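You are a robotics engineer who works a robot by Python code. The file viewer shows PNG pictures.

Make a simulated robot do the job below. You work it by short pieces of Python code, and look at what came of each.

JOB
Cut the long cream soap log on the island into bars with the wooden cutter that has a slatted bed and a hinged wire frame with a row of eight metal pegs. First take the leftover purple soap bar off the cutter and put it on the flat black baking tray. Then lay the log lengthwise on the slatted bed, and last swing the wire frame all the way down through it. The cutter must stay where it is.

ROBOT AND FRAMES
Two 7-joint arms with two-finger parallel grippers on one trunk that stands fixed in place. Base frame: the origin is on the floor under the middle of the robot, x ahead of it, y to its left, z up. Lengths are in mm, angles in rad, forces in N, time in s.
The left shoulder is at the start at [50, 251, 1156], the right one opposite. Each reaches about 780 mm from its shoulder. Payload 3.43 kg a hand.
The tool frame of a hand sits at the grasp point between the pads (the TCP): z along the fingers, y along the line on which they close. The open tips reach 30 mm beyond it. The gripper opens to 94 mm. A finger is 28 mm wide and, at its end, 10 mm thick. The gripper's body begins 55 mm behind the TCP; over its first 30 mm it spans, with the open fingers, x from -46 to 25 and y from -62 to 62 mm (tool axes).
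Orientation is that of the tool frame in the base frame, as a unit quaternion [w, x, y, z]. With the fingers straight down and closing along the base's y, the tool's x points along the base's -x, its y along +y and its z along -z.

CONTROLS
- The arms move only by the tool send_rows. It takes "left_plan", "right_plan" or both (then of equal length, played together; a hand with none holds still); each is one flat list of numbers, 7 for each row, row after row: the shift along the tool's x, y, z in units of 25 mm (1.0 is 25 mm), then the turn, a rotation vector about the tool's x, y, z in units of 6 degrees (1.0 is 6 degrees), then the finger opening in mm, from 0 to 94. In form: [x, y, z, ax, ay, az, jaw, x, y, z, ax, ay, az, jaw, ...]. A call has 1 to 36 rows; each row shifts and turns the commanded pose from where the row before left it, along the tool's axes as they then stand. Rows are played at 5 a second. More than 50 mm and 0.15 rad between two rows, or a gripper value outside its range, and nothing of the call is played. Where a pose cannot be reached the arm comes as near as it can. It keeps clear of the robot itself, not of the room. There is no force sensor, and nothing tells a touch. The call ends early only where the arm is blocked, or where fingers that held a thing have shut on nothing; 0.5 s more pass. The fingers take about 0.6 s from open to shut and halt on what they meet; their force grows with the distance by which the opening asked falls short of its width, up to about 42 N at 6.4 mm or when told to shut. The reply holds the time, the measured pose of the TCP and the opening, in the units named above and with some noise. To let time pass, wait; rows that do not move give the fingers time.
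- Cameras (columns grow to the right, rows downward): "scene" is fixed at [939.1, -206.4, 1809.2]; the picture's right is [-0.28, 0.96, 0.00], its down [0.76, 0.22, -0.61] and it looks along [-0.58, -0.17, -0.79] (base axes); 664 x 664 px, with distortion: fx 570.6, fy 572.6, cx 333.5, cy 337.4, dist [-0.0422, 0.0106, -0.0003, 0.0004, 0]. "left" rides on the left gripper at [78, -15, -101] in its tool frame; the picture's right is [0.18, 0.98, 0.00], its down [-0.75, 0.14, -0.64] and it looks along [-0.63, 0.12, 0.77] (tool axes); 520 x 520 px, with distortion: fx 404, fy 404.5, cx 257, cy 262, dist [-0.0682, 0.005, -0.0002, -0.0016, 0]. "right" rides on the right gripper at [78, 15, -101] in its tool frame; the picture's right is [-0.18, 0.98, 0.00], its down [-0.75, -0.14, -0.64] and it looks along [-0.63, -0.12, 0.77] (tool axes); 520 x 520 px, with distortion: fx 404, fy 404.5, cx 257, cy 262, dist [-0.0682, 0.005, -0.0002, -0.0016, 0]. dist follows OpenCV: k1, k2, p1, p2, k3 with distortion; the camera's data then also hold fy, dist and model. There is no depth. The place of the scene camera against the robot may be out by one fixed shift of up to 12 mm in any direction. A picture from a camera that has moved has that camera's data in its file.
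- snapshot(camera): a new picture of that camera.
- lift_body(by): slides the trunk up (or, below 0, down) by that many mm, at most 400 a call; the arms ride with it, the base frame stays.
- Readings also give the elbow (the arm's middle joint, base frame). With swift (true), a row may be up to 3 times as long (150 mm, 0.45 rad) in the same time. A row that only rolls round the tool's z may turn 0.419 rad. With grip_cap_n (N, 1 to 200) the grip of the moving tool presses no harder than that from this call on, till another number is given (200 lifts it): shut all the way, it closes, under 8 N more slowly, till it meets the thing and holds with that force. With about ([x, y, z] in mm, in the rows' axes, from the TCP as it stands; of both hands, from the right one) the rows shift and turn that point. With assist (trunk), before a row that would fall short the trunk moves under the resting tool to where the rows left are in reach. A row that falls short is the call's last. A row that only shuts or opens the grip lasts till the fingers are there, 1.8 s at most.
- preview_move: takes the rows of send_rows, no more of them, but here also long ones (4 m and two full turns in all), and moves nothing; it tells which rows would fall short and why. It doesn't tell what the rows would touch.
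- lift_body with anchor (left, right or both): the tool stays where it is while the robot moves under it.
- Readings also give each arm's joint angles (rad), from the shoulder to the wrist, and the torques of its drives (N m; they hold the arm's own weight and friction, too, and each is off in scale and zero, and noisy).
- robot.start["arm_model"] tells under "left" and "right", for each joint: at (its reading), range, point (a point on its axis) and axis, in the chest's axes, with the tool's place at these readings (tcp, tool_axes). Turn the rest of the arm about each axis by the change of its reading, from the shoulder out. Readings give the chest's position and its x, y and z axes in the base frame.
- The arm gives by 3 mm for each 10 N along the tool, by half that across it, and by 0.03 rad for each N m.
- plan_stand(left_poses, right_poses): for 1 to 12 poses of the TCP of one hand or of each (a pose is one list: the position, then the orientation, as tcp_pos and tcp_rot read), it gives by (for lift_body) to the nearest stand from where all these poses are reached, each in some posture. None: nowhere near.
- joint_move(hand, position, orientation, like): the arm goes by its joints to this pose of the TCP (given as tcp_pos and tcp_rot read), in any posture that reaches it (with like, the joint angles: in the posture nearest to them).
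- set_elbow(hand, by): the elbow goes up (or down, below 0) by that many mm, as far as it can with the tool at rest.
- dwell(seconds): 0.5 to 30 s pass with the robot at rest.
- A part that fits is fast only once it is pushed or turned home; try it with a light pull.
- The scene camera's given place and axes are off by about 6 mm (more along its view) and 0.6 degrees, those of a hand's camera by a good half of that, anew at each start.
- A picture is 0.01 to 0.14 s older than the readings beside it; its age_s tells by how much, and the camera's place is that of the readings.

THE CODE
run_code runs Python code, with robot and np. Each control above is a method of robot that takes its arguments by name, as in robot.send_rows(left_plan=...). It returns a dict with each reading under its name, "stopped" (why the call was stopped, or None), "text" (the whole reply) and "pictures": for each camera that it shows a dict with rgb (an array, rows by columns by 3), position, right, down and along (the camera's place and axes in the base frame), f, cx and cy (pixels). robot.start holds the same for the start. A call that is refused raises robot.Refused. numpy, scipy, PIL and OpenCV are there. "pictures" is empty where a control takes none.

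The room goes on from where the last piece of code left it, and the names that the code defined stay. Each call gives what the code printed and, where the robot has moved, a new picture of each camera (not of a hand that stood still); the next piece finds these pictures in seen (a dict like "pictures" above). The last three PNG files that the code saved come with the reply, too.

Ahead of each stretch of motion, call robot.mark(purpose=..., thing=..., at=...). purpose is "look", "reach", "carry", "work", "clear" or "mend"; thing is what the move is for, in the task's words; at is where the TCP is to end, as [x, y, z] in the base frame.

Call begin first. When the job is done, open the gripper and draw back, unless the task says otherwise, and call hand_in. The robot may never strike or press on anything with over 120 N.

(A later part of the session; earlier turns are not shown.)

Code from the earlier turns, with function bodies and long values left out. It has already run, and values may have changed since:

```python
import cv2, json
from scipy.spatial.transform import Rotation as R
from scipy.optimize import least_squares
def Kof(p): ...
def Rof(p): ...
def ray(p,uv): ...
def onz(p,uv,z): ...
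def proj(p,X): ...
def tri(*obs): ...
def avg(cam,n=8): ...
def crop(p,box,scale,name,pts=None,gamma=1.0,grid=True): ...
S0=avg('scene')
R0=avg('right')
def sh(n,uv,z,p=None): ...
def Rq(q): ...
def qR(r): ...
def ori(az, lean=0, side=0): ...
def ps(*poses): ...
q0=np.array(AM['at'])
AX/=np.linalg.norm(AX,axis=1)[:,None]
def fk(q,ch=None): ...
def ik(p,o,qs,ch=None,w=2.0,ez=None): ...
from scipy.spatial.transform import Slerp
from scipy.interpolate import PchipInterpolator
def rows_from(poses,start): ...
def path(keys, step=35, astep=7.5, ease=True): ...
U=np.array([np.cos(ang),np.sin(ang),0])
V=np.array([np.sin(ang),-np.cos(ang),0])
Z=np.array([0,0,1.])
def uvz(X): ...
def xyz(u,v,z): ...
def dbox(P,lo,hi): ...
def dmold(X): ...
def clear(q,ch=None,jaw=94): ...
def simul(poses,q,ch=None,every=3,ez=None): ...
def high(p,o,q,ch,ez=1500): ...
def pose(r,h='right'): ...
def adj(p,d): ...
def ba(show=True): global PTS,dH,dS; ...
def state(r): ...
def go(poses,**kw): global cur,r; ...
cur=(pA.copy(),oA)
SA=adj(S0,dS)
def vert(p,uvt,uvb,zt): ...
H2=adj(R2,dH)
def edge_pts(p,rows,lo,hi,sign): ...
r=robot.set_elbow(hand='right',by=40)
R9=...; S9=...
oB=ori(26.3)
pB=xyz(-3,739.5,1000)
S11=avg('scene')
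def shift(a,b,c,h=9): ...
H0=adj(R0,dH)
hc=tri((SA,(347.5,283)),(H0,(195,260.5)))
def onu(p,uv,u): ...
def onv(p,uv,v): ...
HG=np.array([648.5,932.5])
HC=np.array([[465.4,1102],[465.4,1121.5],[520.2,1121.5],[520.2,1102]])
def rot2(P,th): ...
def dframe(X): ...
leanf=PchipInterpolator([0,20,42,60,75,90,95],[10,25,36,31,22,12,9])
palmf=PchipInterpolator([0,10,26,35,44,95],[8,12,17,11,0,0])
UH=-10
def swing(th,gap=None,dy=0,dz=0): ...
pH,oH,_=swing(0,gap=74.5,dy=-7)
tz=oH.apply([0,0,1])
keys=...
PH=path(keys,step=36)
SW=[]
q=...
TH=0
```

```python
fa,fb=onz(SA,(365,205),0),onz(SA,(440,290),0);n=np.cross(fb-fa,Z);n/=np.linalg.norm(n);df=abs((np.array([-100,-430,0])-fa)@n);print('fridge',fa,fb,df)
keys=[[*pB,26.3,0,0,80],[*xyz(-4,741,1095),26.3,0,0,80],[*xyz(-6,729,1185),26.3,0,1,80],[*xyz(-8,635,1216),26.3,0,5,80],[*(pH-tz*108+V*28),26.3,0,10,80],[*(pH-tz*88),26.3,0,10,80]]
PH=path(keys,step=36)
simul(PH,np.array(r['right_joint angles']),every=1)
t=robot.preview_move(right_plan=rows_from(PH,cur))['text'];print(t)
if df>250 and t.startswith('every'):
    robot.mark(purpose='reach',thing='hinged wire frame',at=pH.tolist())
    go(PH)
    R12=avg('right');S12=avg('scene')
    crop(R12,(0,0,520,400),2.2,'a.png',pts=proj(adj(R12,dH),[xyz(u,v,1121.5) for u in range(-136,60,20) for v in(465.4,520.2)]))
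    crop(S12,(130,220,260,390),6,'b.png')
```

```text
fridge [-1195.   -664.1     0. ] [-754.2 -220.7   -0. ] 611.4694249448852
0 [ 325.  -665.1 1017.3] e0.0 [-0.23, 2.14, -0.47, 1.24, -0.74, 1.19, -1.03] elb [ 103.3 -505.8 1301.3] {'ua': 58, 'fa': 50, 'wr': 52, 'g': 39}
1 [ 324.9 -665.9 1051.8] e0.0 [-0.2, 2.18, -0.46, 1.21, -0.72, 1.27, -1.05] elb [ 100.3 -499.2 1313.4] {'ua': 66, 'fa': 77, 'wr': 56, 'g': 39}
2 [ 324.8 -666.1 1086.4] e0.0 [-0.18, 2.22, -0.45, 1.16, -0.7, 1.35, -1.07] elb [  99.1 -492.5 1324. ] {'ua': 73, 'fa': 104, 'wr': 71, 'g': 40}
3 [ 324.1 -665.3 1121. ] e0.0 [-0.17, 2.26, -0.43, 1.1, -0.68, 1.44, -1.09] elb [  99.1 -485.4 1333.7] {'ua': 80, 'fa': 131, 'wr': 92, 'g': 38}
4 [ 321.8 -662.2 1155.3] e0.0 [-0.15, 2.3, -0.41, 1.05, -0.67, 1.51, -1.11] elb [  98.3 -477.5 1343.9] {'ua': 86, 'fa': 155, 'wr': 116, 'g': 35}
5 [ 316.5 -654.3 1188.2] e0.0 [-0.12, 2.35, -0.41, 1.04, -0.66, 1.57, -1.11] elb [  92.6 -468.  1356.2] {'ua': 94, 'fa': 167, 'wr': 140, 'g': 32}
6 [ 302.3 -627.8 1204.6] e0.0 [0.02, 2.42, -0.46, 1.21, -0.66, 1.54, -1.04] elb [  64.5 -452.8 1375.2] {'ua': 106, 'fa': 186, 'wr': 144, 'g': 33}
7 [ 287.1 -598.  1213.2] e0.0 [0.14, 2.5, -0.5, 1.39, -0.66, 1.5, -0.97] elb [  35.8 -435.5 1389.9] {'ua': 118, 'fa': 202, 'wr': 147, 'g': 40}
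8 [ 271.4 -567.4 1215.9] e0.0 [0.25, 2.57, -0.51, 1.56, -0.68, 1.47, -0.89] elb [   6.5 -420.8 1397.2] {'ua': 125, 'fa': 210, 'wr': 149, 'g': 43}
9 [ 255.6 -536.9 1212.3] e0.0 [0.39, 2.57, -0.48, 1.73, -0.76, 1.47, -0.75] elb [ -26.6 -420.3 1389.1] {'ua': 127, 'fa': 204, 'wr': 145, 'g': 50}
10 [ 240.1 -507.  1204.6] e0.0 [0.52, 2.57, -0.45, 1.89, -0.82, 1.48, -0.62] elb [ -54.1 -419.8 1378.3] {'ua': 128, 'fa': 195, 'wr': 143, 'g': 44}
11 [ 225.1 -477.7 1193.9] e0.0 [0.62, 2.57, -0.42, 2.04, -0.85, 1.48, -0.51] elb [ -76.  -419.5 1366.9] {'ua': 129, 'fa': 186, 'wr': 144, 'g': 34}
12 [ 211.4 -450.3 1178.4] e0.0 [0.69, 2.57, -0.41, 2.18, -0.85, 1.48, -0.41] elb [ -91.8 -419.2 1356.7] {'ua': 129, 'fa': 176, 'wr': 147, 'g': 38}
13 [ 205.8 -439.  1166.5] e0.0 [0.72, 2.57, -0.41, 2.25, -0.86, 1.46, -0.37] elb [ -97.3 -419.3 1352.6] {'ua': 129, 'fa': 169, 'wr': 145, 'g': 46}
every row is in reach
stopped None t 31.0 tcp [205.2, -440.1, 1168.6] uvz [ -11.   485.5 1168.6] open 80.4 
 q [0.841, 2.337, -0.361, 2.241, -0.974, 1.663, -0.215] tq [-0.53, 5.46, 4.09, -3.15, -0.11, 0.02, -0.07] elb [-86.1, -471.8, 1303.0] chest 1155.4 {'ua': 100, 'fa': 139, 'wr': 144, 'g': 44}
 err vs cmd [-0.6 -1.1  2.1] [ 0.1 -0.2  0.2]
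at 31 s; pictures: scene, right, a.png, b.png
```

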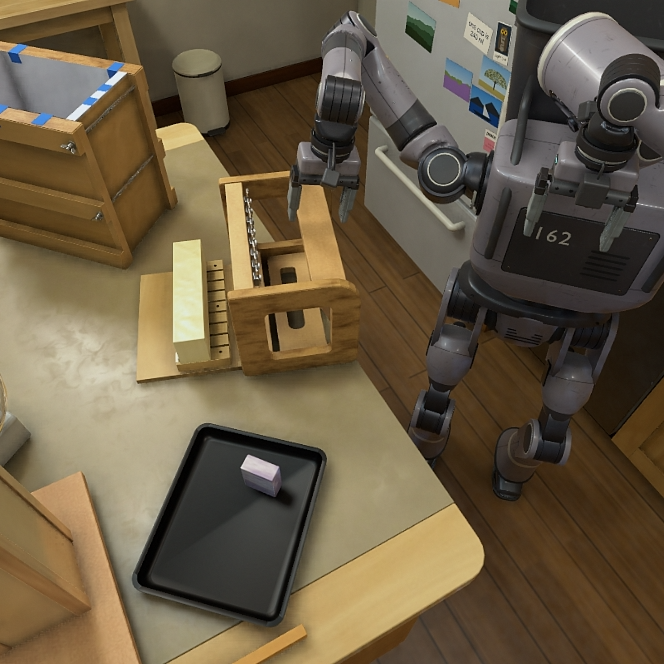

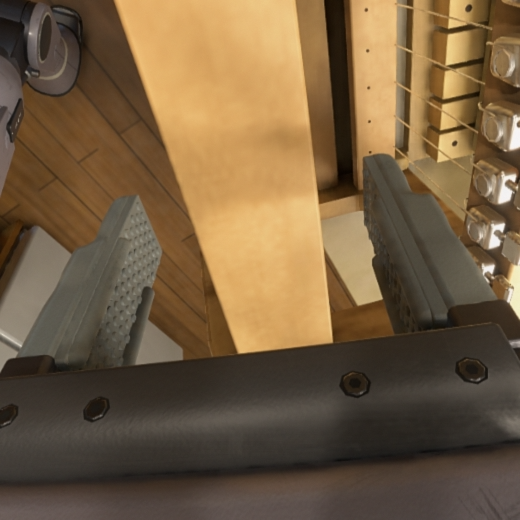

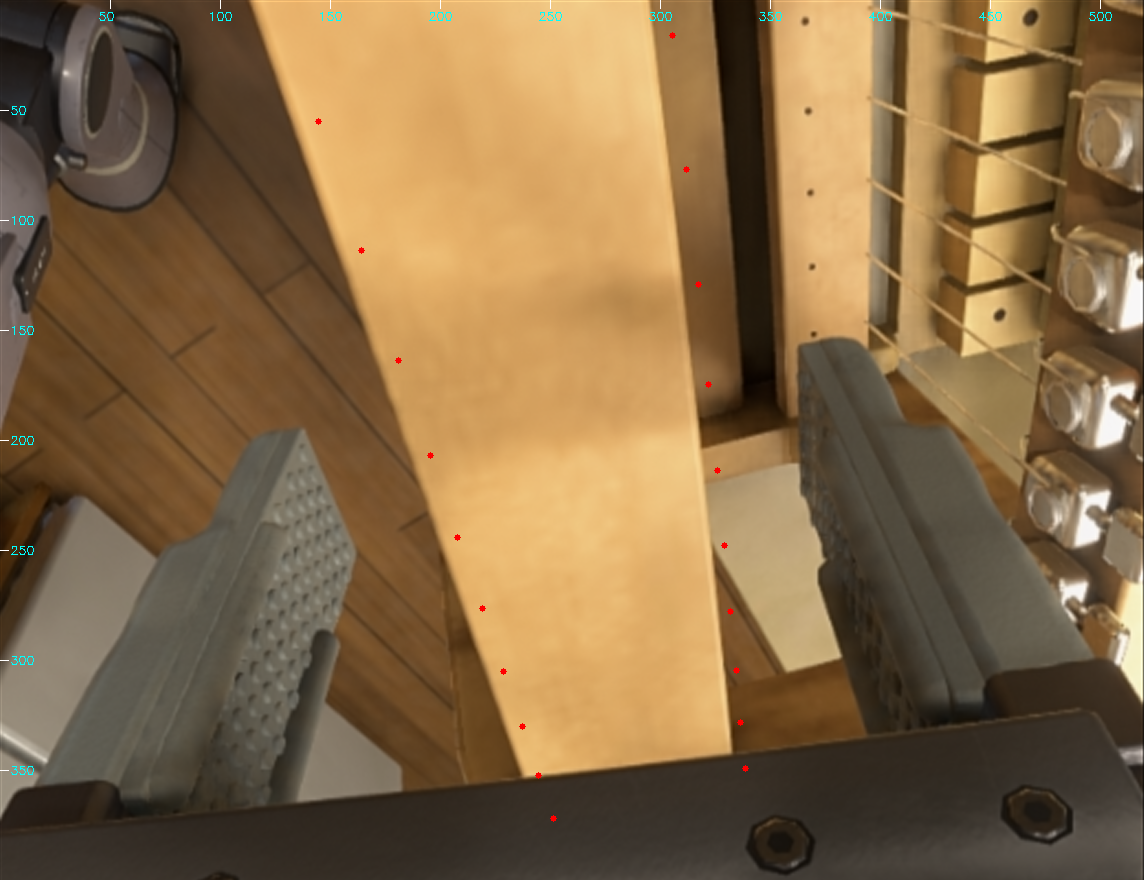

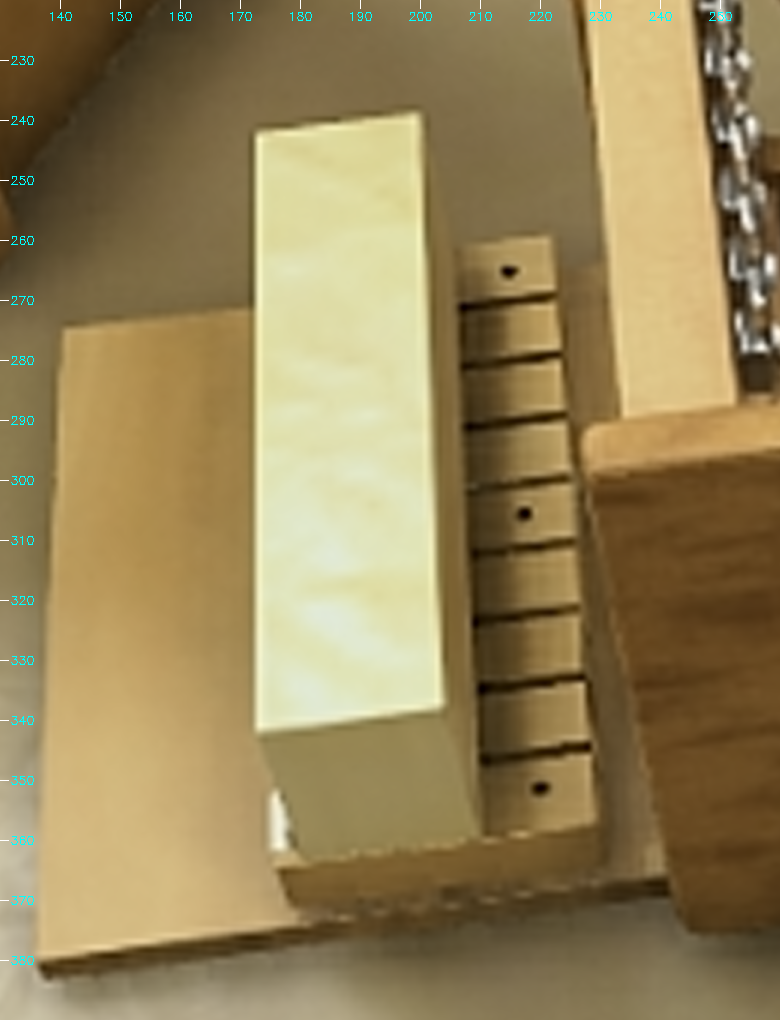

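```python
print('log',[uvz(onz(SA,uv,1018.5)) for uv in((172.5,242),(200,238.7),(204,337.6),(172.7,341.7))])
H9=adj(R9,dH);rows=range(20,260,40)
EL=edge_pts(R9,rows,lambda v:27+v*0.46-10,lambda v:27+v*0.46+10,1);ER=edge_pts(R9,range(170,260,20),lambda v:330,lambda v:352,-1)
print('held log edges rel. tcp',[np.mean([uvz(onz(H9,e,1039.5))[1]-738.4 for e in E]) for E in(EL,ER)])
H12=adj(R12,dH);rows=range(20,340,40)
EL=edge_pts(R12,rows,lambda v:114+v*0.35-10,lambda v:114+v*0.35+10,1);ER=edge_pts(R12,rows,lambda v:296+v*0.11-8,lambda v:296+v*0.11+8,-1)
for E in(EL,ER): print(np.array([uvz(onz(H12,e,1121.5))[:2] for e in E]).T)
print('screws',uvz(onz(H12,(468.5,8),954)),uvz(onz(H12,(454.3,143),954)))
q=simul([(pH-tz*44,oH,80),(pH,oH,80)],np.array(r['right_joint angles']),every=1)
for th in range(0,93,6):
    TH=th;s=swing(th);q,e=ik(s[0],s[1],q);print(th,uvz(s[0]),round(s[2],1),'e%.1f'%e,q.round(2).tolist(),fk(q)[2][3],clear(q,jaw=s[2]))
TH=0
```

```text
log [array([-129. ,  766.9, 1018.5]), array([-129.1,  712.3, 1018.5]), array([ 122. ,  713.1, 1018.5]), array([ 121.8,  767. , 1018.5])]
held log edges rel. tcp [np.float64(-26.807097474032464), np.float64(26.59844279133763)]
[[ 55.6  43.4  29.9  14.8  -2.3 -21.8 -44.3 -71.1]
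 [461.8 461.8 461.8 461.7 461.9 462.  461.7 461.7]]
[[ 43.3  30.4  16.2   0.2 -17.9 -38.6 -62.8 -91.3]
 [517.3 517.3 517.3 517.2 517.2 517.1 517.2 517.2]]
screws [ -2.4 688.9 954. ] [-113.3  688.7  954. ]
0 [ 209.2 -445.8 1123.2] e0.0 [0.87, 2.32, -0.52, 2.33, -1.08, 1.55, -0.2] elb [ -87.6 -475.4 1294.9] {'ua': 96, 'fa': 115, 'wr': 110, 'g': 38}
1 [ 212.6 -452.7 1079.9] e0.0 [0.87, 2.3, -0.68, 2.39, -1.21, 1.42, -0.18] elb [ -84.  -480.7 1289.6] {'ua': 92, 'fa': 88, 'wr': 80, 'g': 30}
0 [ -10.   501.4 1080.1] 68.9 e0.0 [0.87, 2.3, -0.69, 2.38, -1.21, 1.42, -0.18] [ -83.6 -481.  1289.6] {'ua': 92, 'fa': 88, 'wr': 79, 'g': 34}
6 [ -10.   521.9 1103.1] 69.6 e0.0 [0.86, 2.31, -0.62, 2.34, -1.25, 1.45, -0.2] [ -83.8 -478.2 1294.1] {'ua': 103, 'fa': 84, 'wr': 95, 'g': 27}
12 [ -10.   542.9 1122.8] 68.4 e0.0 [0.84, 2.32, -0.58, 2.29, -1.29, 1.46, -0.23] [ -82.2 -476.7 1298. ] {'ua': 117, 'fa': 84, 'wr': 94, 'g': 26}
18 [ -10.   564.3 1139.2] 65.4 e0.0 [0.82, 2.32, -0.55, 2.24, -1.34, 1.46, -0.26] [ -79.2 -476.5 1301.2] {'ua': 134, 'fa': 87, 'wr': 93, 'g': 29}
24 [ -10.   586.7 1151.6] 60.8 e0.0 [0.8, 2.31, -0.54, 2.18, -1.4, 1.44, -0.29] [ -75.  -477.5 1303.2] {'ua': 152, 'fa': 93, 'wr': 93, 'g': 35}
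30 [ -10.   611.6 1157.9] 54.8 e0.0 [0.78, 2.3, -0.55, 2.14, -1.48, 1.41, -0.31] [ -69.8 -480.1 1303.5] {'ua': 164, 'fa': 99, 'wr': 92, 'g': 37}
36 [ -10.   639.5 1157.6] 48.0 e0.0 [0.75, 2.27, -0.57, 2.09, -1.57, 1.36, -0.32] [ -62.  -485.3 1301.5] {'ua': 170, 'fa': 103, 'wr': 91, 'g': 37}
42 [ -10.   670.1 1151.5] 42.5 e0.0 [0.72, 2.22, -0.6, 2.0, -1.63, 1.31, -0.36] [ -49.9 -493.6 1296.7] {'ua': 167, 'fa': 102, 'wr': 90, 'g': 34}
48 [ -10.   697.4 1149.6] 42.5 e0.0 [0.68, 2.17, -0.59, 1.89, -1.63, 1.3, -0.43] [ -35.4 -502.3 1290.8] {'ua': 159, 'fa': 102, 'wr': 89, 'g': 34}
54 [ -10.   723.2 1145.2] 42.5 e0.0 [0.62, 2.11, -0.56, 1.76, -1.62, 1.31, -0.51] [ -18.7 -511.5 1282.8] {'ua': 147, 'fa': 101, 'wr': 90, 'g': 34}
60 [ -10.   747.1 1137.7] 42.5 e0.0 [0.56, 2.04, -0.51, 1.63, -1.61, 1.33, -0.59] [  -0.9 -520.2 1272.6] {'ua': 132, 'fa': 98, 'wr': 90, 'g': 34}
66 [ -10.   767.7 1127. ] 42.5 e0.0 [0.47, 1.97, -0.43, 1.5, -1.6, 1.36, -0.67] [  18.  -528.  1260.6] {'ua': 116, 'fa': 93, 'wr': 90, 'g': 34}
72 [ -10.   787.2 1114. ] 42.5 e0.0 [0.32, 1.9, -0.29, 1.34, -1.57, 1.39, -0.77] [  40.3 -533.8 1248.9] {'ua': 97, 'fa': 84, 'wr': 90, 'g': 34}
78 [ -10.   805.3 1098.9] 42.5 e0.0 [0.07, 1.88, -0.11, 1.17, -1.49, 1.39, -0.87] [  64.8 -534.2 1247.2] {'ua': 90, 'fa': 80, 'wr': 90, 'g': 34}
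84 [ -10.   821.7 1081.9] 42.5 e0.0 [-0.24, 1.91, 0.05, 0.97, -1.33, 1.36, -0.99] [  94.7 -530.3 1249.8] {'ua': 93, 'fa': 77, 'wr': 90, 'g': 34}
90 [ -10.   836.4 1063.3] 42.5 e0.1 [-0.57, 1.96, 0.2, 0.74, -1.14, 1.36, -1.13] [ 131.1 -523.9 1244.4] {'ua': 96, 'fa': 77, 'wr': 90, 'g': 34}
at 31 s; pictures: none, as the robot has not moved
```

```python
offf=PchipInterpolator([0,55,95],[-3.3,0,0])
def sw(th,**k):
    p,o,j=swing(th,**k);return p+V*float(offf(th)),o,j
pH2=pH-3.3*V
go([(pH2-tz*70,oH,80),(pH2-tz*42,oH,80),(pH2-tz*16,oH,80),(pH2-tz*3,oH,73),(pH2,oH,70)],grip_cap_n=40)
robot.mark(purpose='work',thing='hinged wire frame',at=sw(90)[0].tolist())
go([sw(th,gap=64.5) for th in(0.5,1.5,3.5,6,9,12,15)]+[sw(18),sw(21),sw(23)])
def look(name='a.png',th=None):
    global SS,RR
    SS=avg('scene',6);RR=avg('right',4)
    print('base shift px',[shift(S12,SS,c) for c in((137,380),(141,275))])
    pts=None
    if th is not None:
        pts=proj(SA,[xyz(-136,*rot2(c,th)) for c in list(HC)+[(615.3,1137.7),(644.8,1139.1)]]+[xyz(147,*rot2(c,th)) for c in((657.4,1136.1),(445.5,922.6),(445.4,1087),(483.3,1134.4))])
    crop(SS,(90,120,390,400),3.6,name,pts=pts,gamma=0.8)
look(th=23)
```

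```text
stopped None t 32.5 tcp [209.9, -450.2, 1078.9] uvz [ -11.3  496.6 1078.9] open 70.3 
 q [0.887, 2.288, -0.677, 2.402, -1.213, 1.443, -0.155] tq [0.32, 5.83, 5.05, -2.29, -0.14, 0.05, -0.06] elb [-83.7, -482.2, 1287.9] chest 1155.4 {'ua': 90, 'fa': 85, 'wr': 83, 'g': 37}
 err vs cmd [-1.2 -0.5 -1. ] [-0.2 -0.2  0.1]
stopped None t 35.3 tcp [249.3, -526.0, 1150.9] uvz [  -9.6  582.  1150.9] open 60.7 
 q [0.819, 2.286, -0.527, 2.192, -1.398, 1.475, -0.276] tq [1.27, 6.92, 5.56, -2.75, -0.64, -0.21, 0.01] elb [-75.2, -481.6, 1298.8] chest 1155.4 {'ua': 91, 'fa': 117, 'wr': 86, 'g': 4}
 err vs cmd [ 0.6 -0.2  1.1] [0.1 0.4 0. ]
base shift px [[-0.03, 0.03], [-0.07, 0.11]]
at 35 s; pictures: scene, right, a.png
```

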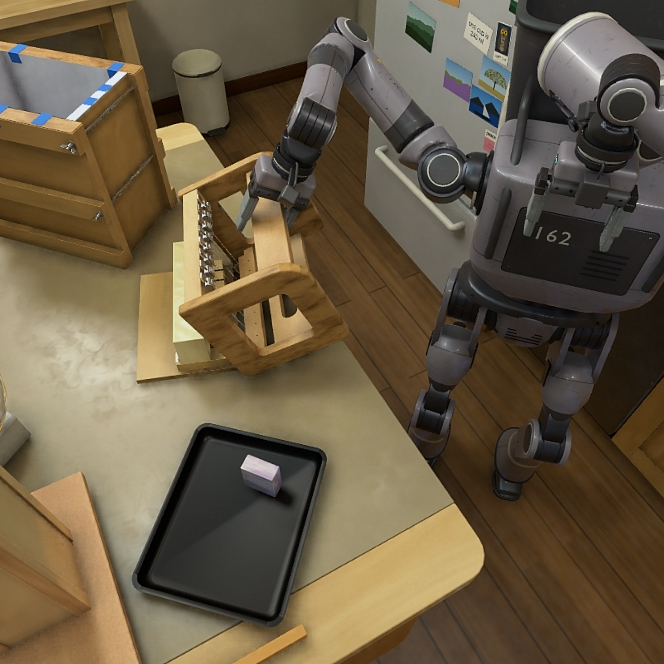

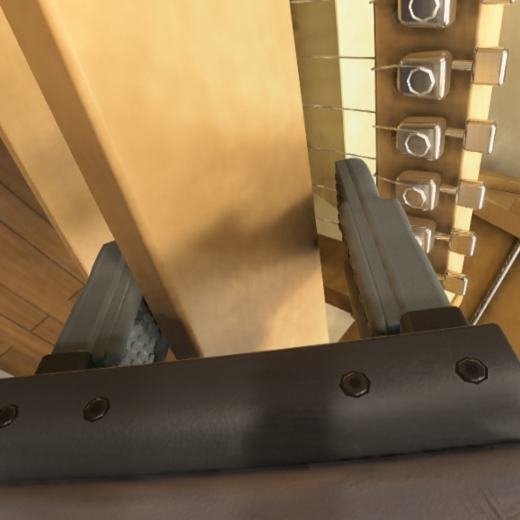

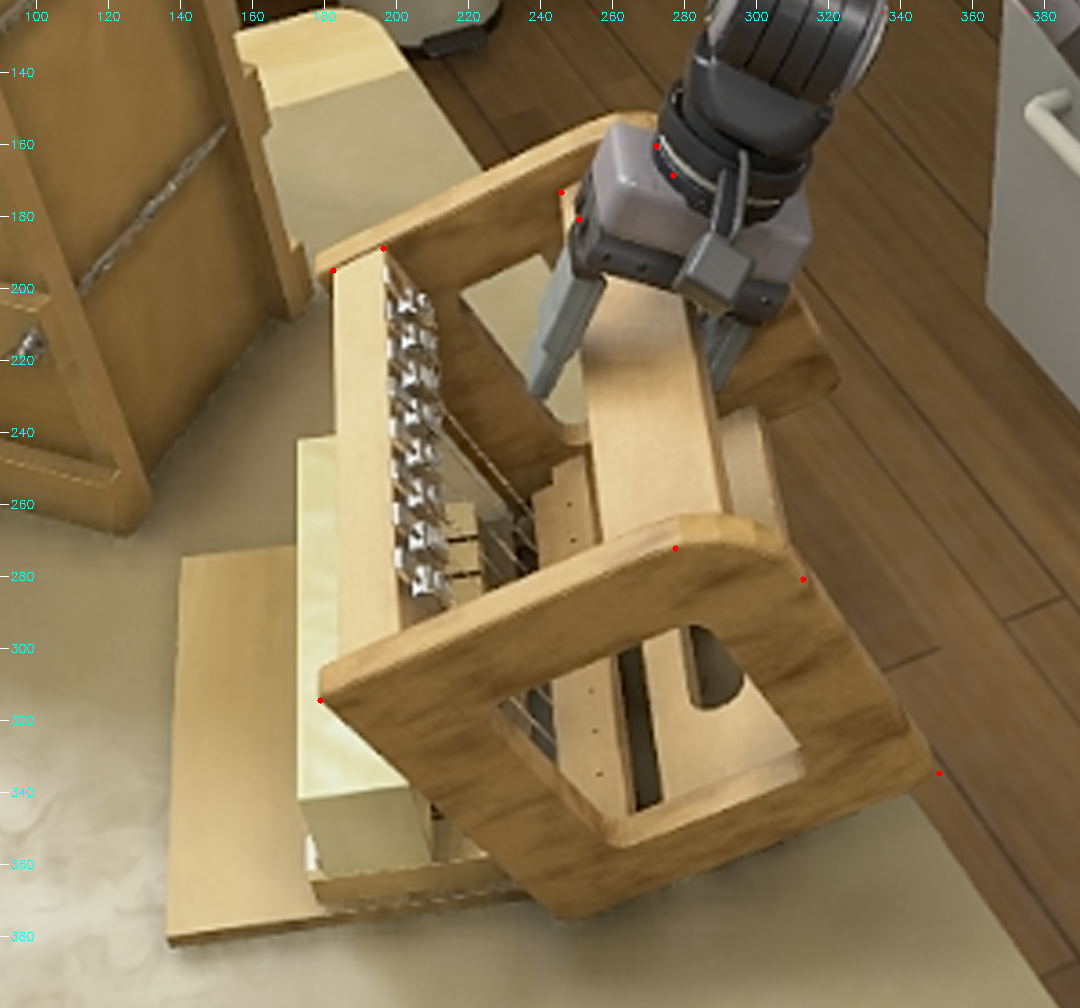

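```python
TH=49
go([sw(th) for th in(24.5,27,30,33,36,38.5,41,43,45,47,48.3,49)])
look(th=49)
```

```text
stopped None t 38.1 tcp [300.4, -633.4, 1148.4] uvz [ -11.3  700.9 1148.4] open 43.3 
 q [0.684, 2.142, -0.583, 1.868, -1.648, 1.326, -0.443] tq [2.98, 9.52, 7.11, -2.78, -1.0, -0.72, -0.05] elb [-30.6, -507.6, 1284.7] chest 1155.4 {'ua': 152, 'fa': 99, 'wr': 88, 'g': 35}
 err vs cmd [-1.6  0.1 -0.7] [0.  0.1 0. ]
base shift px [[0.02, -0.01], [-2.54, 0.24]]
at 38 s; pictures: scene, right, a.png
```

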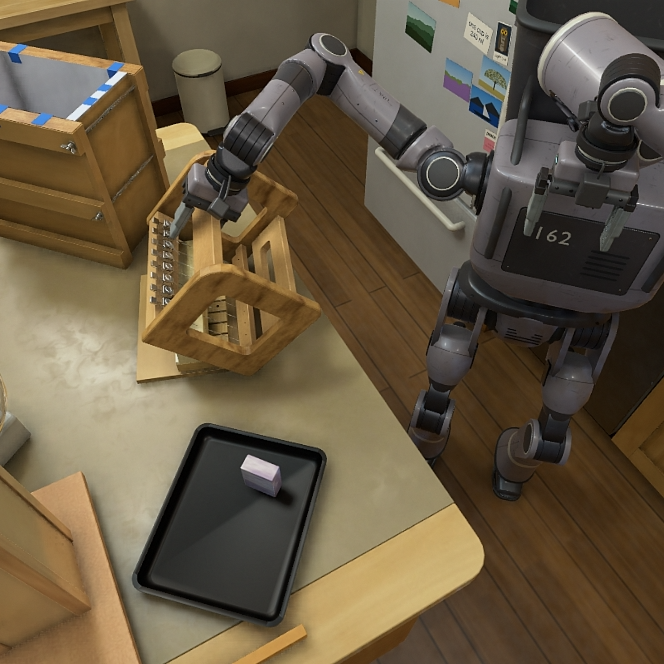

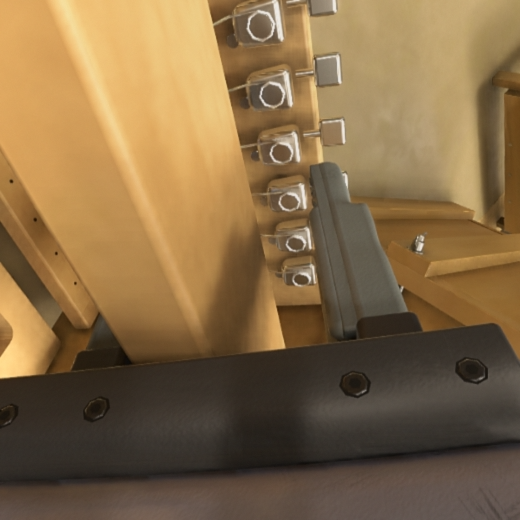

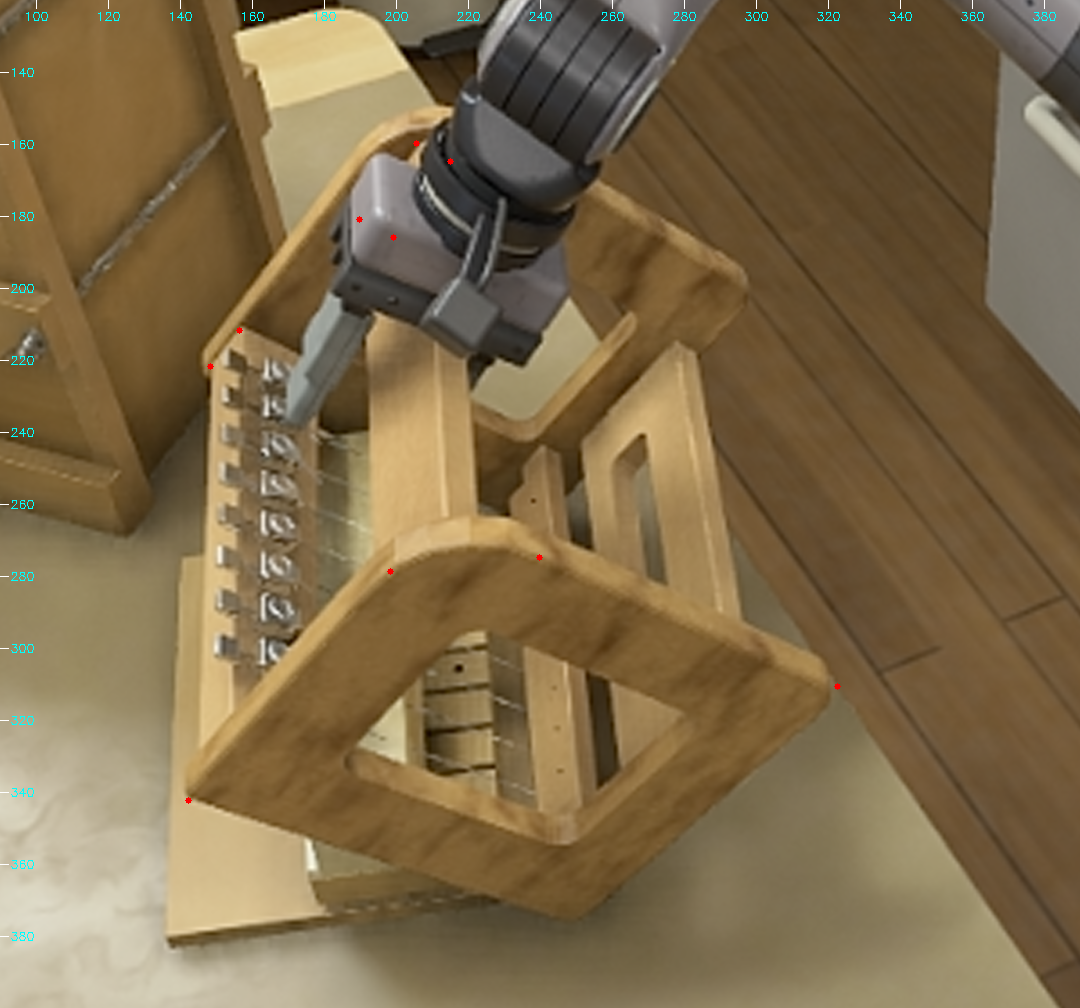

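```python
TH=72
go([sw(th,dz=1) for th in(50,52,54.5,57,59.5,62,64.5,67,69,71,72)])
look(th=72)
```

```text
stopped None t 40.7 tcp [335.5, -706.6, 1132.9] uvz [ -12.3  782.1 1132.9] open 42.8 
 q [0.335, 1.89, -0.237, 1.333, -1.604, 1.443, -0.777] tq [-3.07, 1.04, -4.05, -0.84, -0.24, -0.15, 0.27] elb [38.3, -537.6, 1248.7] chest 1156.7 {'ua': 98, 'fa': 91, 'wr': 96, 'g': 41}
 err vs cmd [-4.5  3.9 19.9] [-0.9  0.3 -0.1]
base shift px [[5.05, 0.47], [5.89, -0.55]]
at 41 s; pictures: scene, right, left, a.png
```

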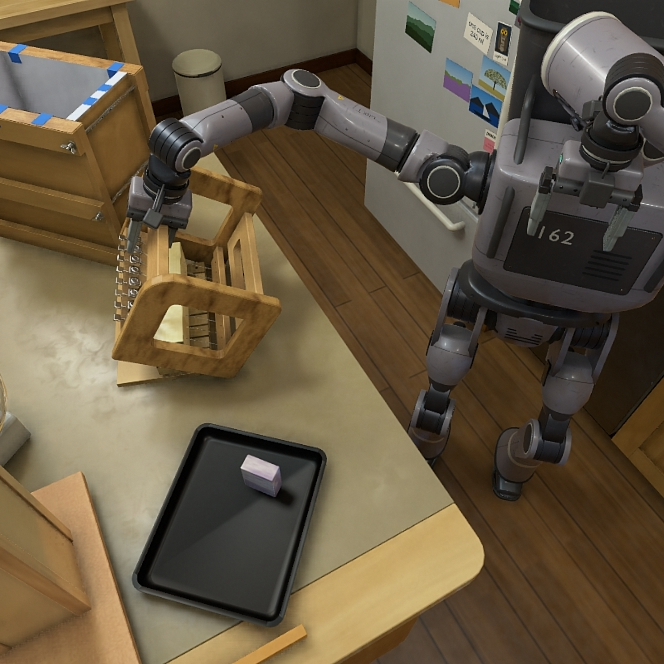

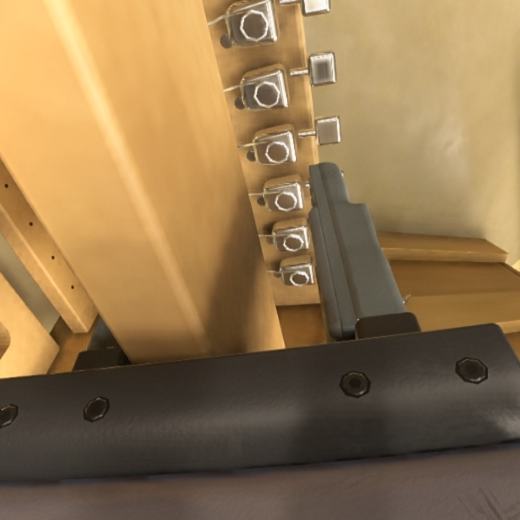

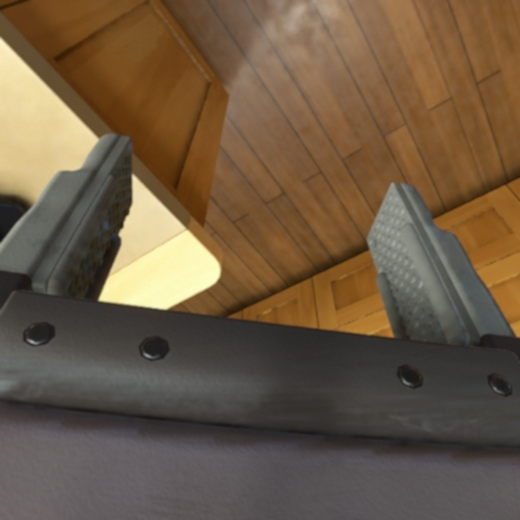

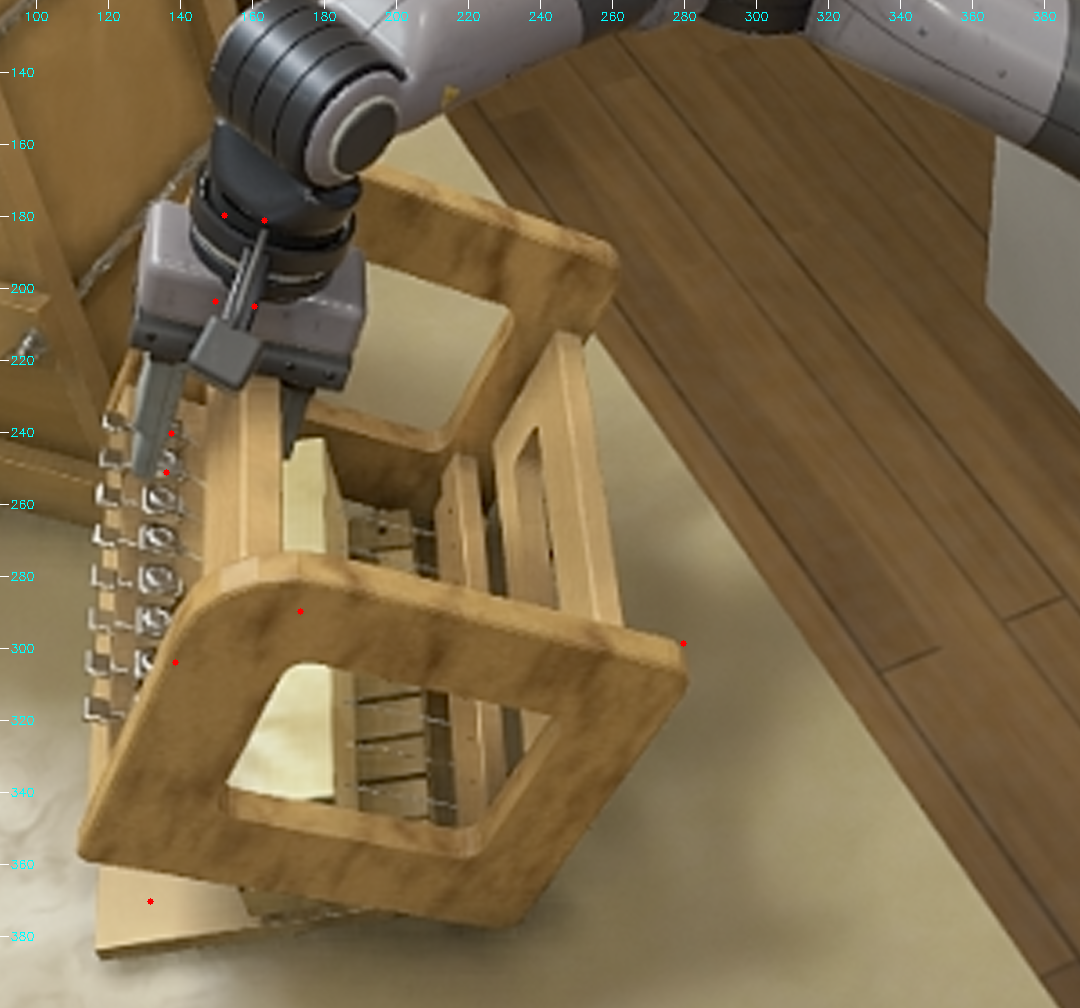

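```python
S13=avg('scene');R13=RR
crop(S13,(100,320,260,400),7,'a.png');crop(S13,(100,200,220,330),8,'b.png',gamma=0.8)
print('corner now',uvz(onz(SA,(116.3,383.4),931.5)),'before',uvz(onz(SA,(136,379.7),931.5)))
print('far screw now',uvz(onz(SA,(196,267.4),954.5)),'before',uvz(onz(SA,(214.8,265.1),954.5)))
print('mold shift',[shift(S0,S13,c) for c in((67,147),(97,217),(42,120))])
DATA=[([0.321,2.33,0.609,1.995,-0.419,1.902,-2.375],[1.66,4.68,2.57,-3.73,0,0.03,-0.02]),
([-0.365,2.379,-0.949,0.658,0.335,1.794,-1.843],[5.91,12.43,0.92,-4.13,0.32,0.16,0]),
([-0.414,2.335,-0.906,1.101,0.328,1.325,-2.011],[7.16,12.4,0.96,-4.19,0.38,0.29,-0.01]),
([-0.489,2.251,-0.846,1.134,0.328,1.206,-2.059],[7.11,12.56,0.96,-3.46,0.25,0.14,0.01]),
([-1.031,2.51,0.417,1.22,-0.944,0.648,0.321],[14.86,3.88,4.06,-3.1,-0.17,-0.46,0.06]),
([-0.836,2.421,0.672,1.55,-1.007,1.272,-0.293],[12.46,3.95,5.19,-2.52,0.07,0.01,-0.04]),
([-0.951,2.428,0.62,1.587,-1.066,1.107,-0.26],[12.91,2.99,5.52,-1.95,0.14,0.13,-0.14]),
([-0.255,2.121,-0.466,1.257,-0.752,1.148,-1.021],[6.33,13.01,4.23,-3.14,-0.04,0.01,-0.06]),
([0.841,2.337,-0.361,2.241,-0.974,1.663,-0.215],[-0.53,5.46,4.09,-3.15,-0.11,0.02,-0.07]),
([0.887,2.288,-0.677,2.402,-1.213,1.443,-0.155],[0.32,5.83,5.05,-2.29,-0.14,0.05,-0.06])]
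def axes(q):
    Rm=np.eye(3);A=[]
    for i in range(7): A.append(Rm@AX[i]);Rm=Rm@R.from_rotvec(AX[i]*(q[i]-q0[i])).as_matrix()
    return np.array(A)
def Jp(q,X,n=7):
    A=axes(q);P=fk(q)[2];J=np.cross(A,(X-P)/1000);J[n:]=0;return J
def greg(q):
    p,o,P=fk(q);return np.c_[Jp(q,P[3],3)[:,2],Jp(q,P[5],5)[:,2],Jp(q,p)[:,2]]
A=np.vstack([greg(np.array(q)) for q,t in DATA]);b=np.concatenate([t for q,t in DATA]);gm=np.linalg.lstsq(A,b,rcond=None)[0];print(gm,(A@gm-b).reshape(-1,7).std(0).round(2).tolist())
def force(r):
    q=np.array(r['right_joint angles']);t=np.array(r['right_joint torques'])-greg(q)@gm;p,o,P=fk(q)
    J=np.c_[Jp(q,p+o.apply([0,0,-50])),axes(q)];w=1/np.array([.6,.6,.4,.4,.15,.15,.1])
    x=np.linalg.lstsq(np.vstack([J*w[:,None],np.c_[np.zeros((3,3)),np.eye(3)/0.6]]),np.r_[t*w,0,0,0],rcond=None)[0];return uvz(x[:3]),uvz(x[3:])
print('force on frame (u,v,z), moment',force(r))
print('at 49',force({'right_joint angles':[0.684,2.142,-0.583,1.868,-1.648,1.326,-0.443],'right_joint torques':[2.98,9.52,7.11,-2.78,-1.0,-0.72,-0.05]}))
print('at 23',force({'right_joint angles':[0.819,2.286,-0.527,2.192,-1.398,1.475,-0.276],'right_joint torques':[1.27,6.92,5.56,-2.75,-0.64,-0.21,0.01]}))
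print('log held',force({'right_joint angles':[-0.215,2.155,-0.48,1.251,-0.733,1.194,-1.03],'right_joint torques':[8.7,17.31,6.22,-5.16,0.07,0.05,-0.05]}))
```

```text
corner now [131.1 888.1 931.5] before [129.  852.7 931.5]
far screw now [-115.2  732.4  954.5] before [-115.2  693.6  954.5]
mold shift [[0.02, -0.01], [-0.18, 0.12], [-0.01, 0.01]]
[24.1  9.5  8.7] [0.28, 0.29, 0.31, 0.21, 0.18, 0.1, 0.05]
force on frame (u,v,z), moment (array([ -1.1,   8. , -31.3]), array([-0.4,  0.2, -0.2]))
at 49 (array([1.8, 0.8, 2.9]), array([ 0., -0.,  0.]))
at 23 (array([-0.9, -3.1,  1.6]), array([-0.2,  0.1,  0.1]))
log held (array([ 3.1, -0.5,  9.6]), array([ 0. , -0.3,  0.1]))
at 41 s; pictures: a.png, b.png
```

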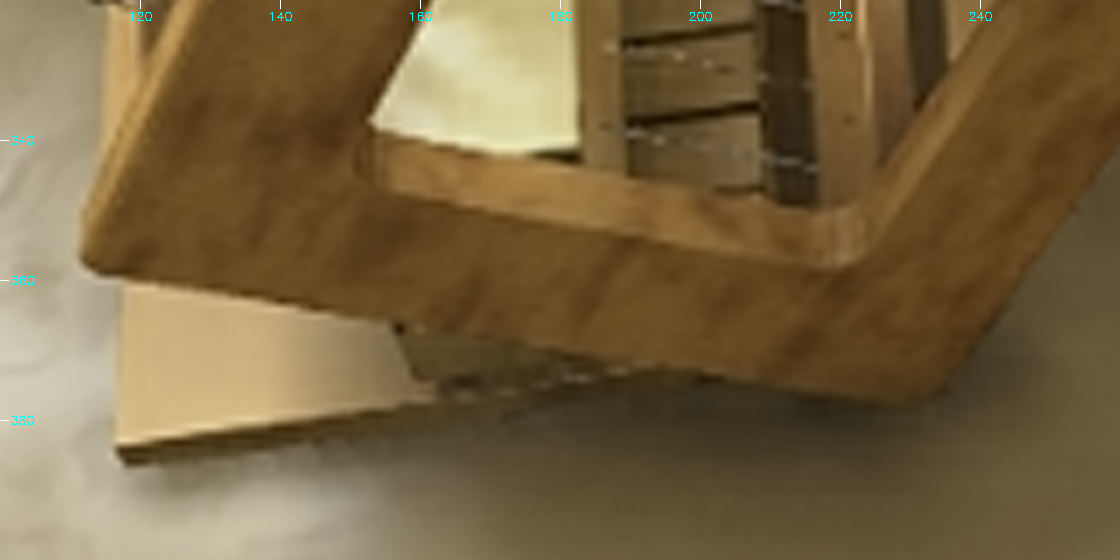

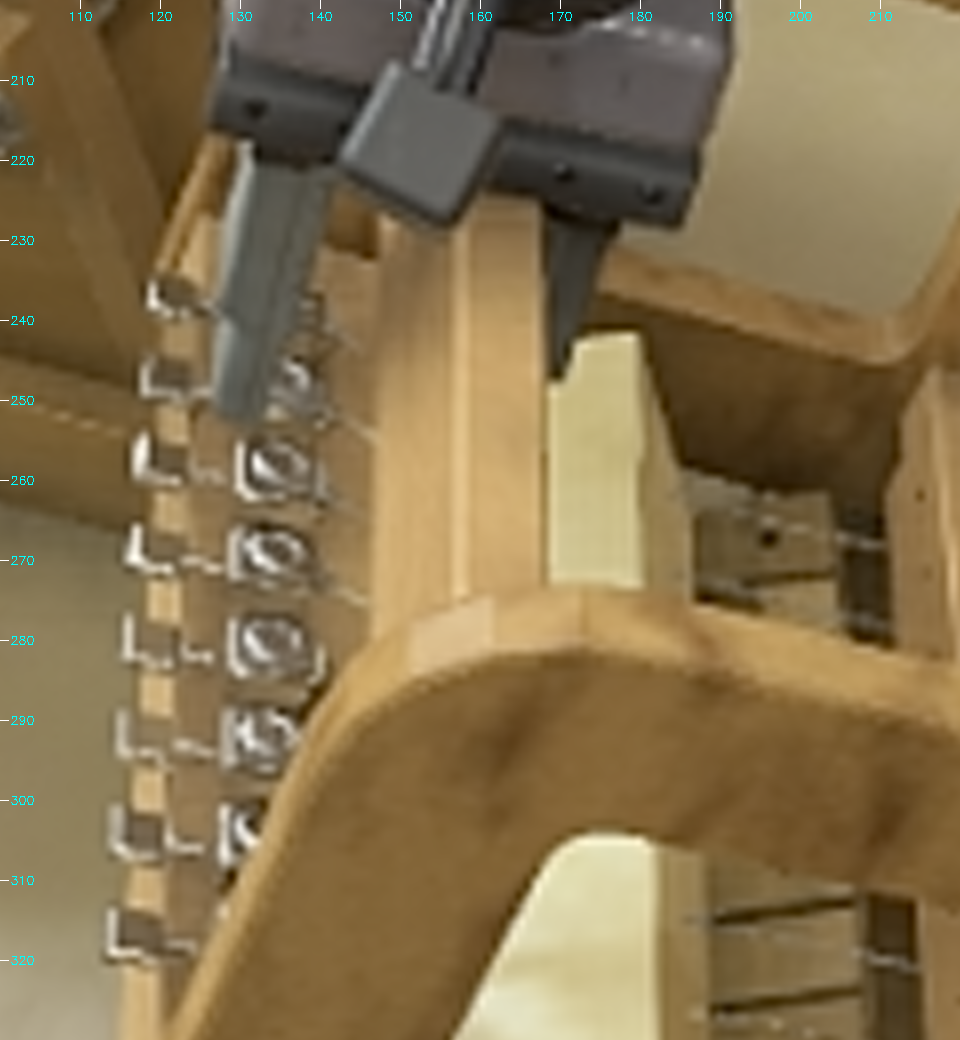

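```python
def fit_th(uv,c,u,dv):
    s=least_squares(lambda t:proj(SA,xyz(u,*rot2(c,t[0]))+V*dv)[0]-uv,[60.]);return round(s.x[0],1),s.fun
print(fit_th((112,357.5),(657.4,1136.1),148.5,35.3),fit_th((142.3,341),(657.4,1136.1),147,0))
p,o=pose(r);print('lean',np.degrees(np.arctan2(o.apply([0,0,1])@V,-o.apply([0,0,1])[2])))
H13=adj(R13,dH)
for th in(60,61,62,63):
    C=np.array([xyz(UH,*c)+V*37 for c in rot2(HC,th)]);print(th,o.inv().apply(C-p)[:,1:].round(1).tolist())
pts=[xyz(u,*c)+V*37 for c in rot2(HC,61.5)[:3] for u in range(-50,50,10)]
crop(R13,(0,0,520,400),2.2,'a.png',pts=proj(H13,pts))
print('mold corner',[ (onz(SA,uv,921),uvz(onz(SA,uv,921))) for uv in((125,268.5),(132,262))])
```

```text
(np.float64(59.0), array([1.5, 0.6])) (np.float64(48.3), array([0.5, 0.4]))
lean 24.834288009792743
60 [[-19.5, -56.3], [-0.1, -58.1], [4.8, -3.5], [-14.6, -1.7]]
61 [[-16.1, -53.6], [3.4, -55.0], [7.3, -0.4], [-12.1, 1.0]]
62 [[-12.7, -50.9], [6.8, -52.0], [9.8, 2.8], [-9.7, 3.8]]
63 [[-9.4, -48.1], [10.1, -48.8], [12.2, 6.0], [-7.3, 6.7]]
mold corner [(array([ 239.7, -873.7,  921. ]), array([-172.2,  889.4,  921. ])), (array([ 217.9, -868.6,  921. ]), array([-189.5,  875.2,  921. ]))]
at 41 s; pictures: a.png
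```

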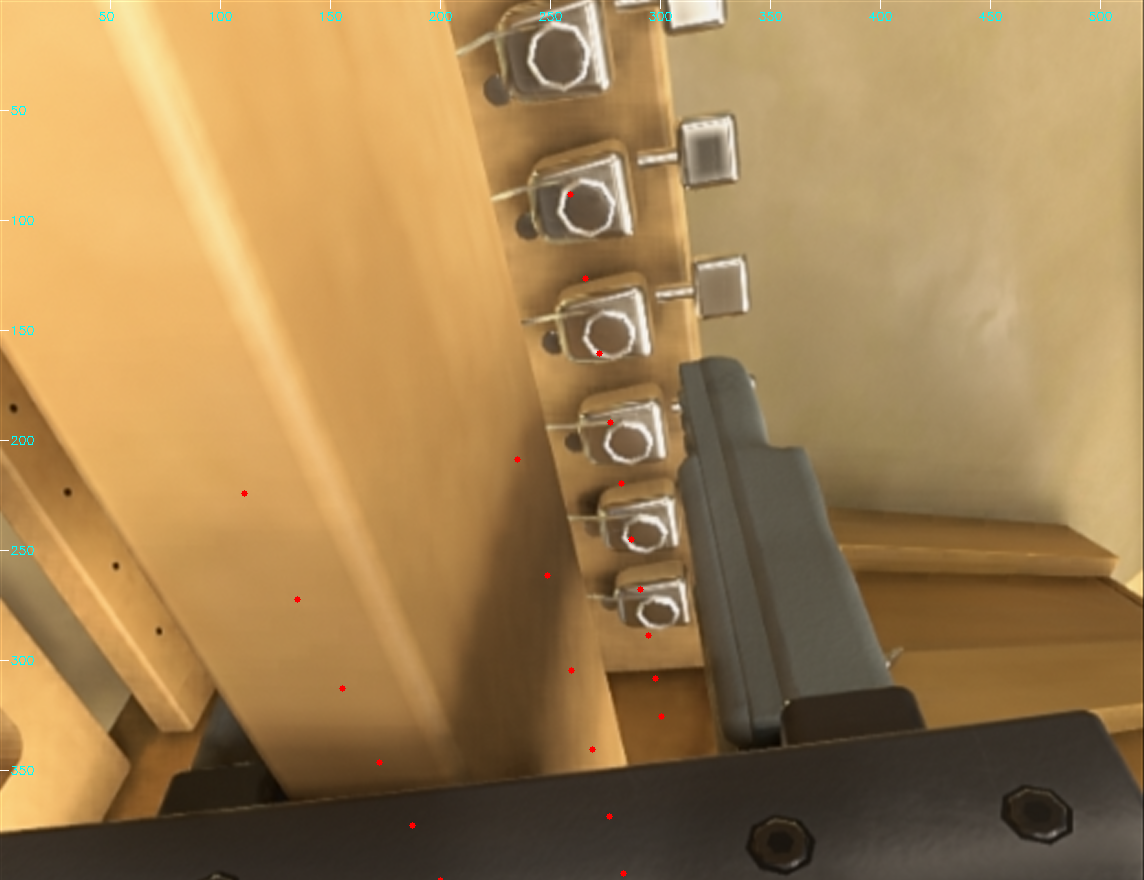

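```python
for k,(a,b) in enumerate([((393,146),(465,213)),((394,115),(470,173)),((394,81),(477,132)),((395,45),(484,83))]):
    u=-3.3+(k-3.5)*27.8+1;print('R12',uvz(onu(H12,a,u))+[0,4,0],uvz(onu(H12,b,u))+[0,4,0])
for k,(a,b) in {6:((106,44),(20,0)),5:((103,98),(0,71))}.items():
    for kk in(k,k-1):
        u=-3.3+(kk-3.5)*27.8;print('R2',kk,uvz(onu(H2,a,u)),uvz(onu(H2,b,u)))
for k,(a,b) in {0:((76,260),(15,375)),1:((51,218),(0,290))}.items():
    u=-3.3+(k-3.5)*27.8+2;print('R9',uvz(onu(H9,a,u)),uvz(onu(H9,b,u)))
S14=avg('scene',16)
crop(S14,(160,230,235,285),14,'a.png',gamma=0.7);crop(S14,(150,295,245,365),11,'b.png',gamma=0.7)
```

```text
R12 [-99.6 631.2 957.6] [ -99.6  631.3 1070.1]
R12 [-71.8 631.8 957.2] [ -71.8  632.8 1066.6]
R12 [-44.  631.8 956.3] [ -44.   632.5 1067.9]
R12 [-16.2 631.  959.4] [ -16.2  633.4 1066.7]
R2 6 [ 66.2 633.4 961.1] [  66.2  631.4 1030.9]
R2 5 [  38.4  711.4 1124.9] [  38.4  710.9 1144.3]
R2 5 [ 38.4 632.6 958.6] [  38.4  637.7 1049.6]
R2 4 [  10.6  914.8 1553. ] [  10.6  906.6 1408.4]
R9 [-98.6 572.1 878.3] [-98.6 571.5 986.9]
R9 [-70.8 554.1 853.5] [-70.8 552.8 937.6]
at 41 s; pictures: a.png, b.png
```

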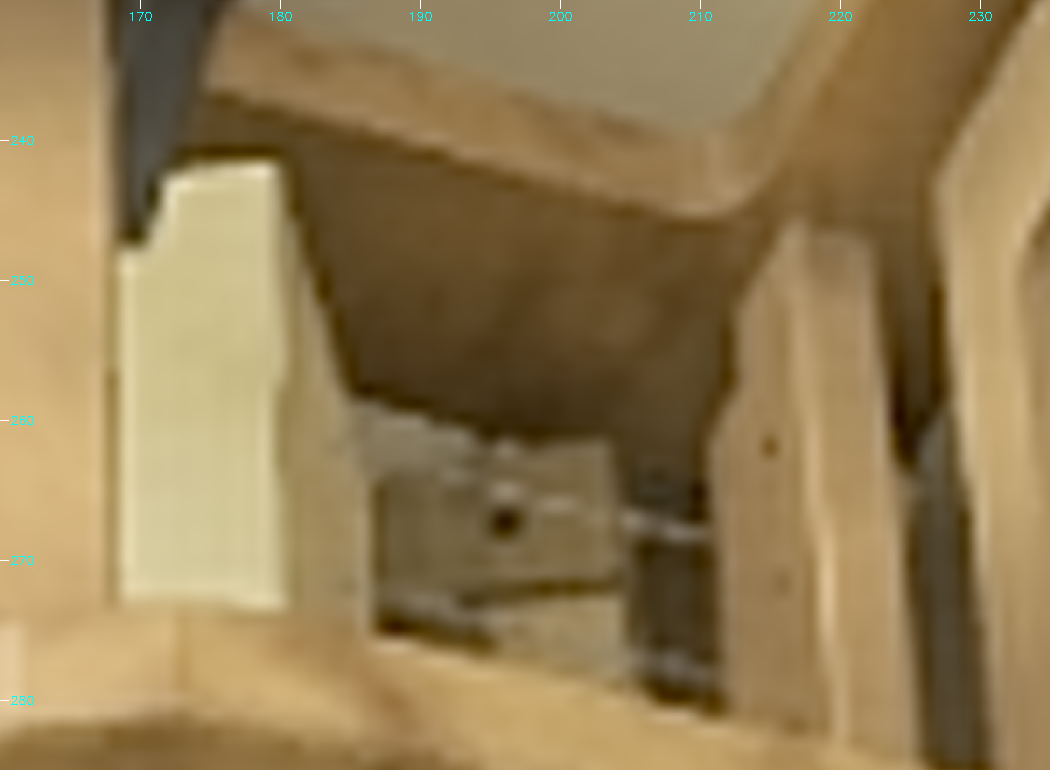

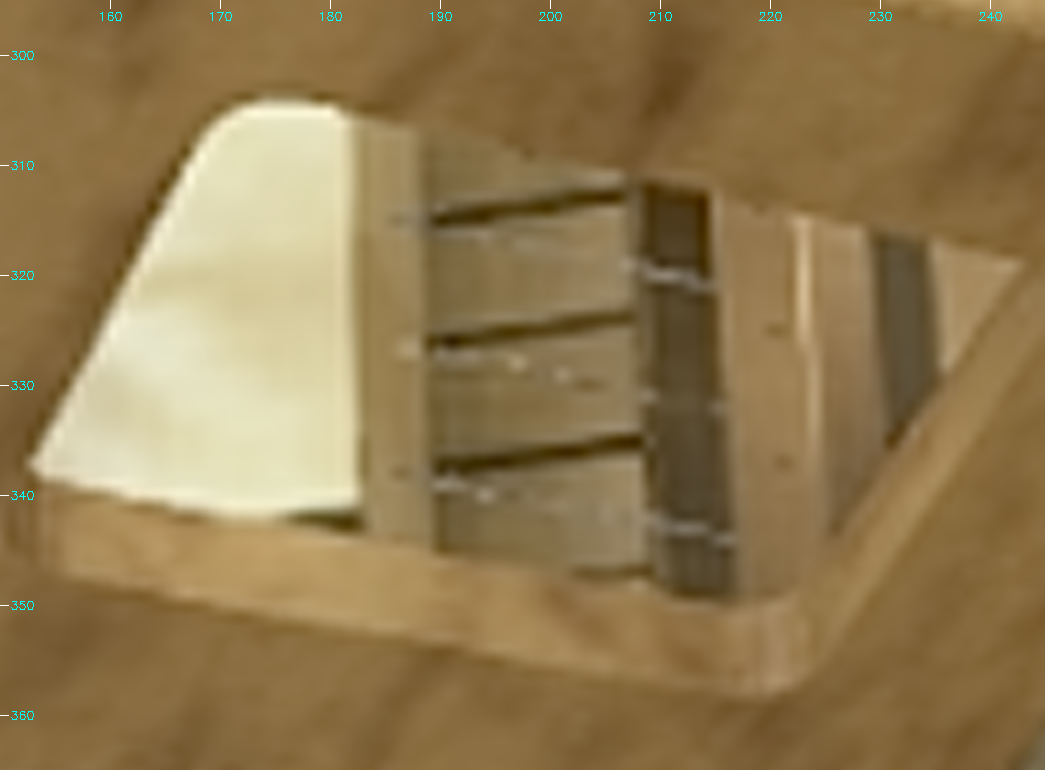

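```python
p,o=pose(r);hcen=p+o.apply([0,-9.5,-30.5]);print(uvz(hcen),rot2(HC.mean(0),59.5)+[37,0])
oC=ori(26.3,0,30.5);pC=hcen+oC.apply([0,0,29.5])-[0,0,7];pC+=U*(-11-pC@U)
def lerp(a,b,ts,j):
    S=Slerp([0,1],R.concatenate([a[1],b[1]]));return [(a[0]+t*(b[0]-a[0]),S(t),j) for t in ts]
pD=pC-38.5*V-1*U
robot.mark(purpose='mend',thing='wooden cutter',at=pD.tolist())
go(lerp(cur,(pC,oC),(0.25,0.65,1),42.5)+[(pC,oC,0)]+lerp((pC,oC),(pD,oC),(0.07,0.22,0.42,0.62,0.8,0.93,1),0),grip_cap_n=200)
TH=59.5;look(th=59.5);print(force(r))
```

```text
[ -12.5  760.7 1156.6] [ 760.9 1157.6]
stopped None t 43.6 tcp [317.4, -672.2, 1132.9] uvz [ -13.3  743.2 1132.9] open 22.5 
 q [0.599, 2.049, -0.553, 1.676, -1.642, 1.312, -0.555] tq [-0.53, 4.32, 0.94, 3.0, 2.88, 1.57, -0.05] elb [-9.7, -521.6, 1272.7] chest 1155.9 {'ua': 143, 'fa': 111, 'wr': 99, 'g': 49}
 err vs cmd [ 1.5 -6.   8.7] [-1.7 -0.2  0.1]
base shift px [[-4.86, 0.4], None]
(array([ -1.8, -15.8, -15.8]), array([1.1, 0.4, 0.3]))
at 44 s; pictures: scene, right, left, a.png
```

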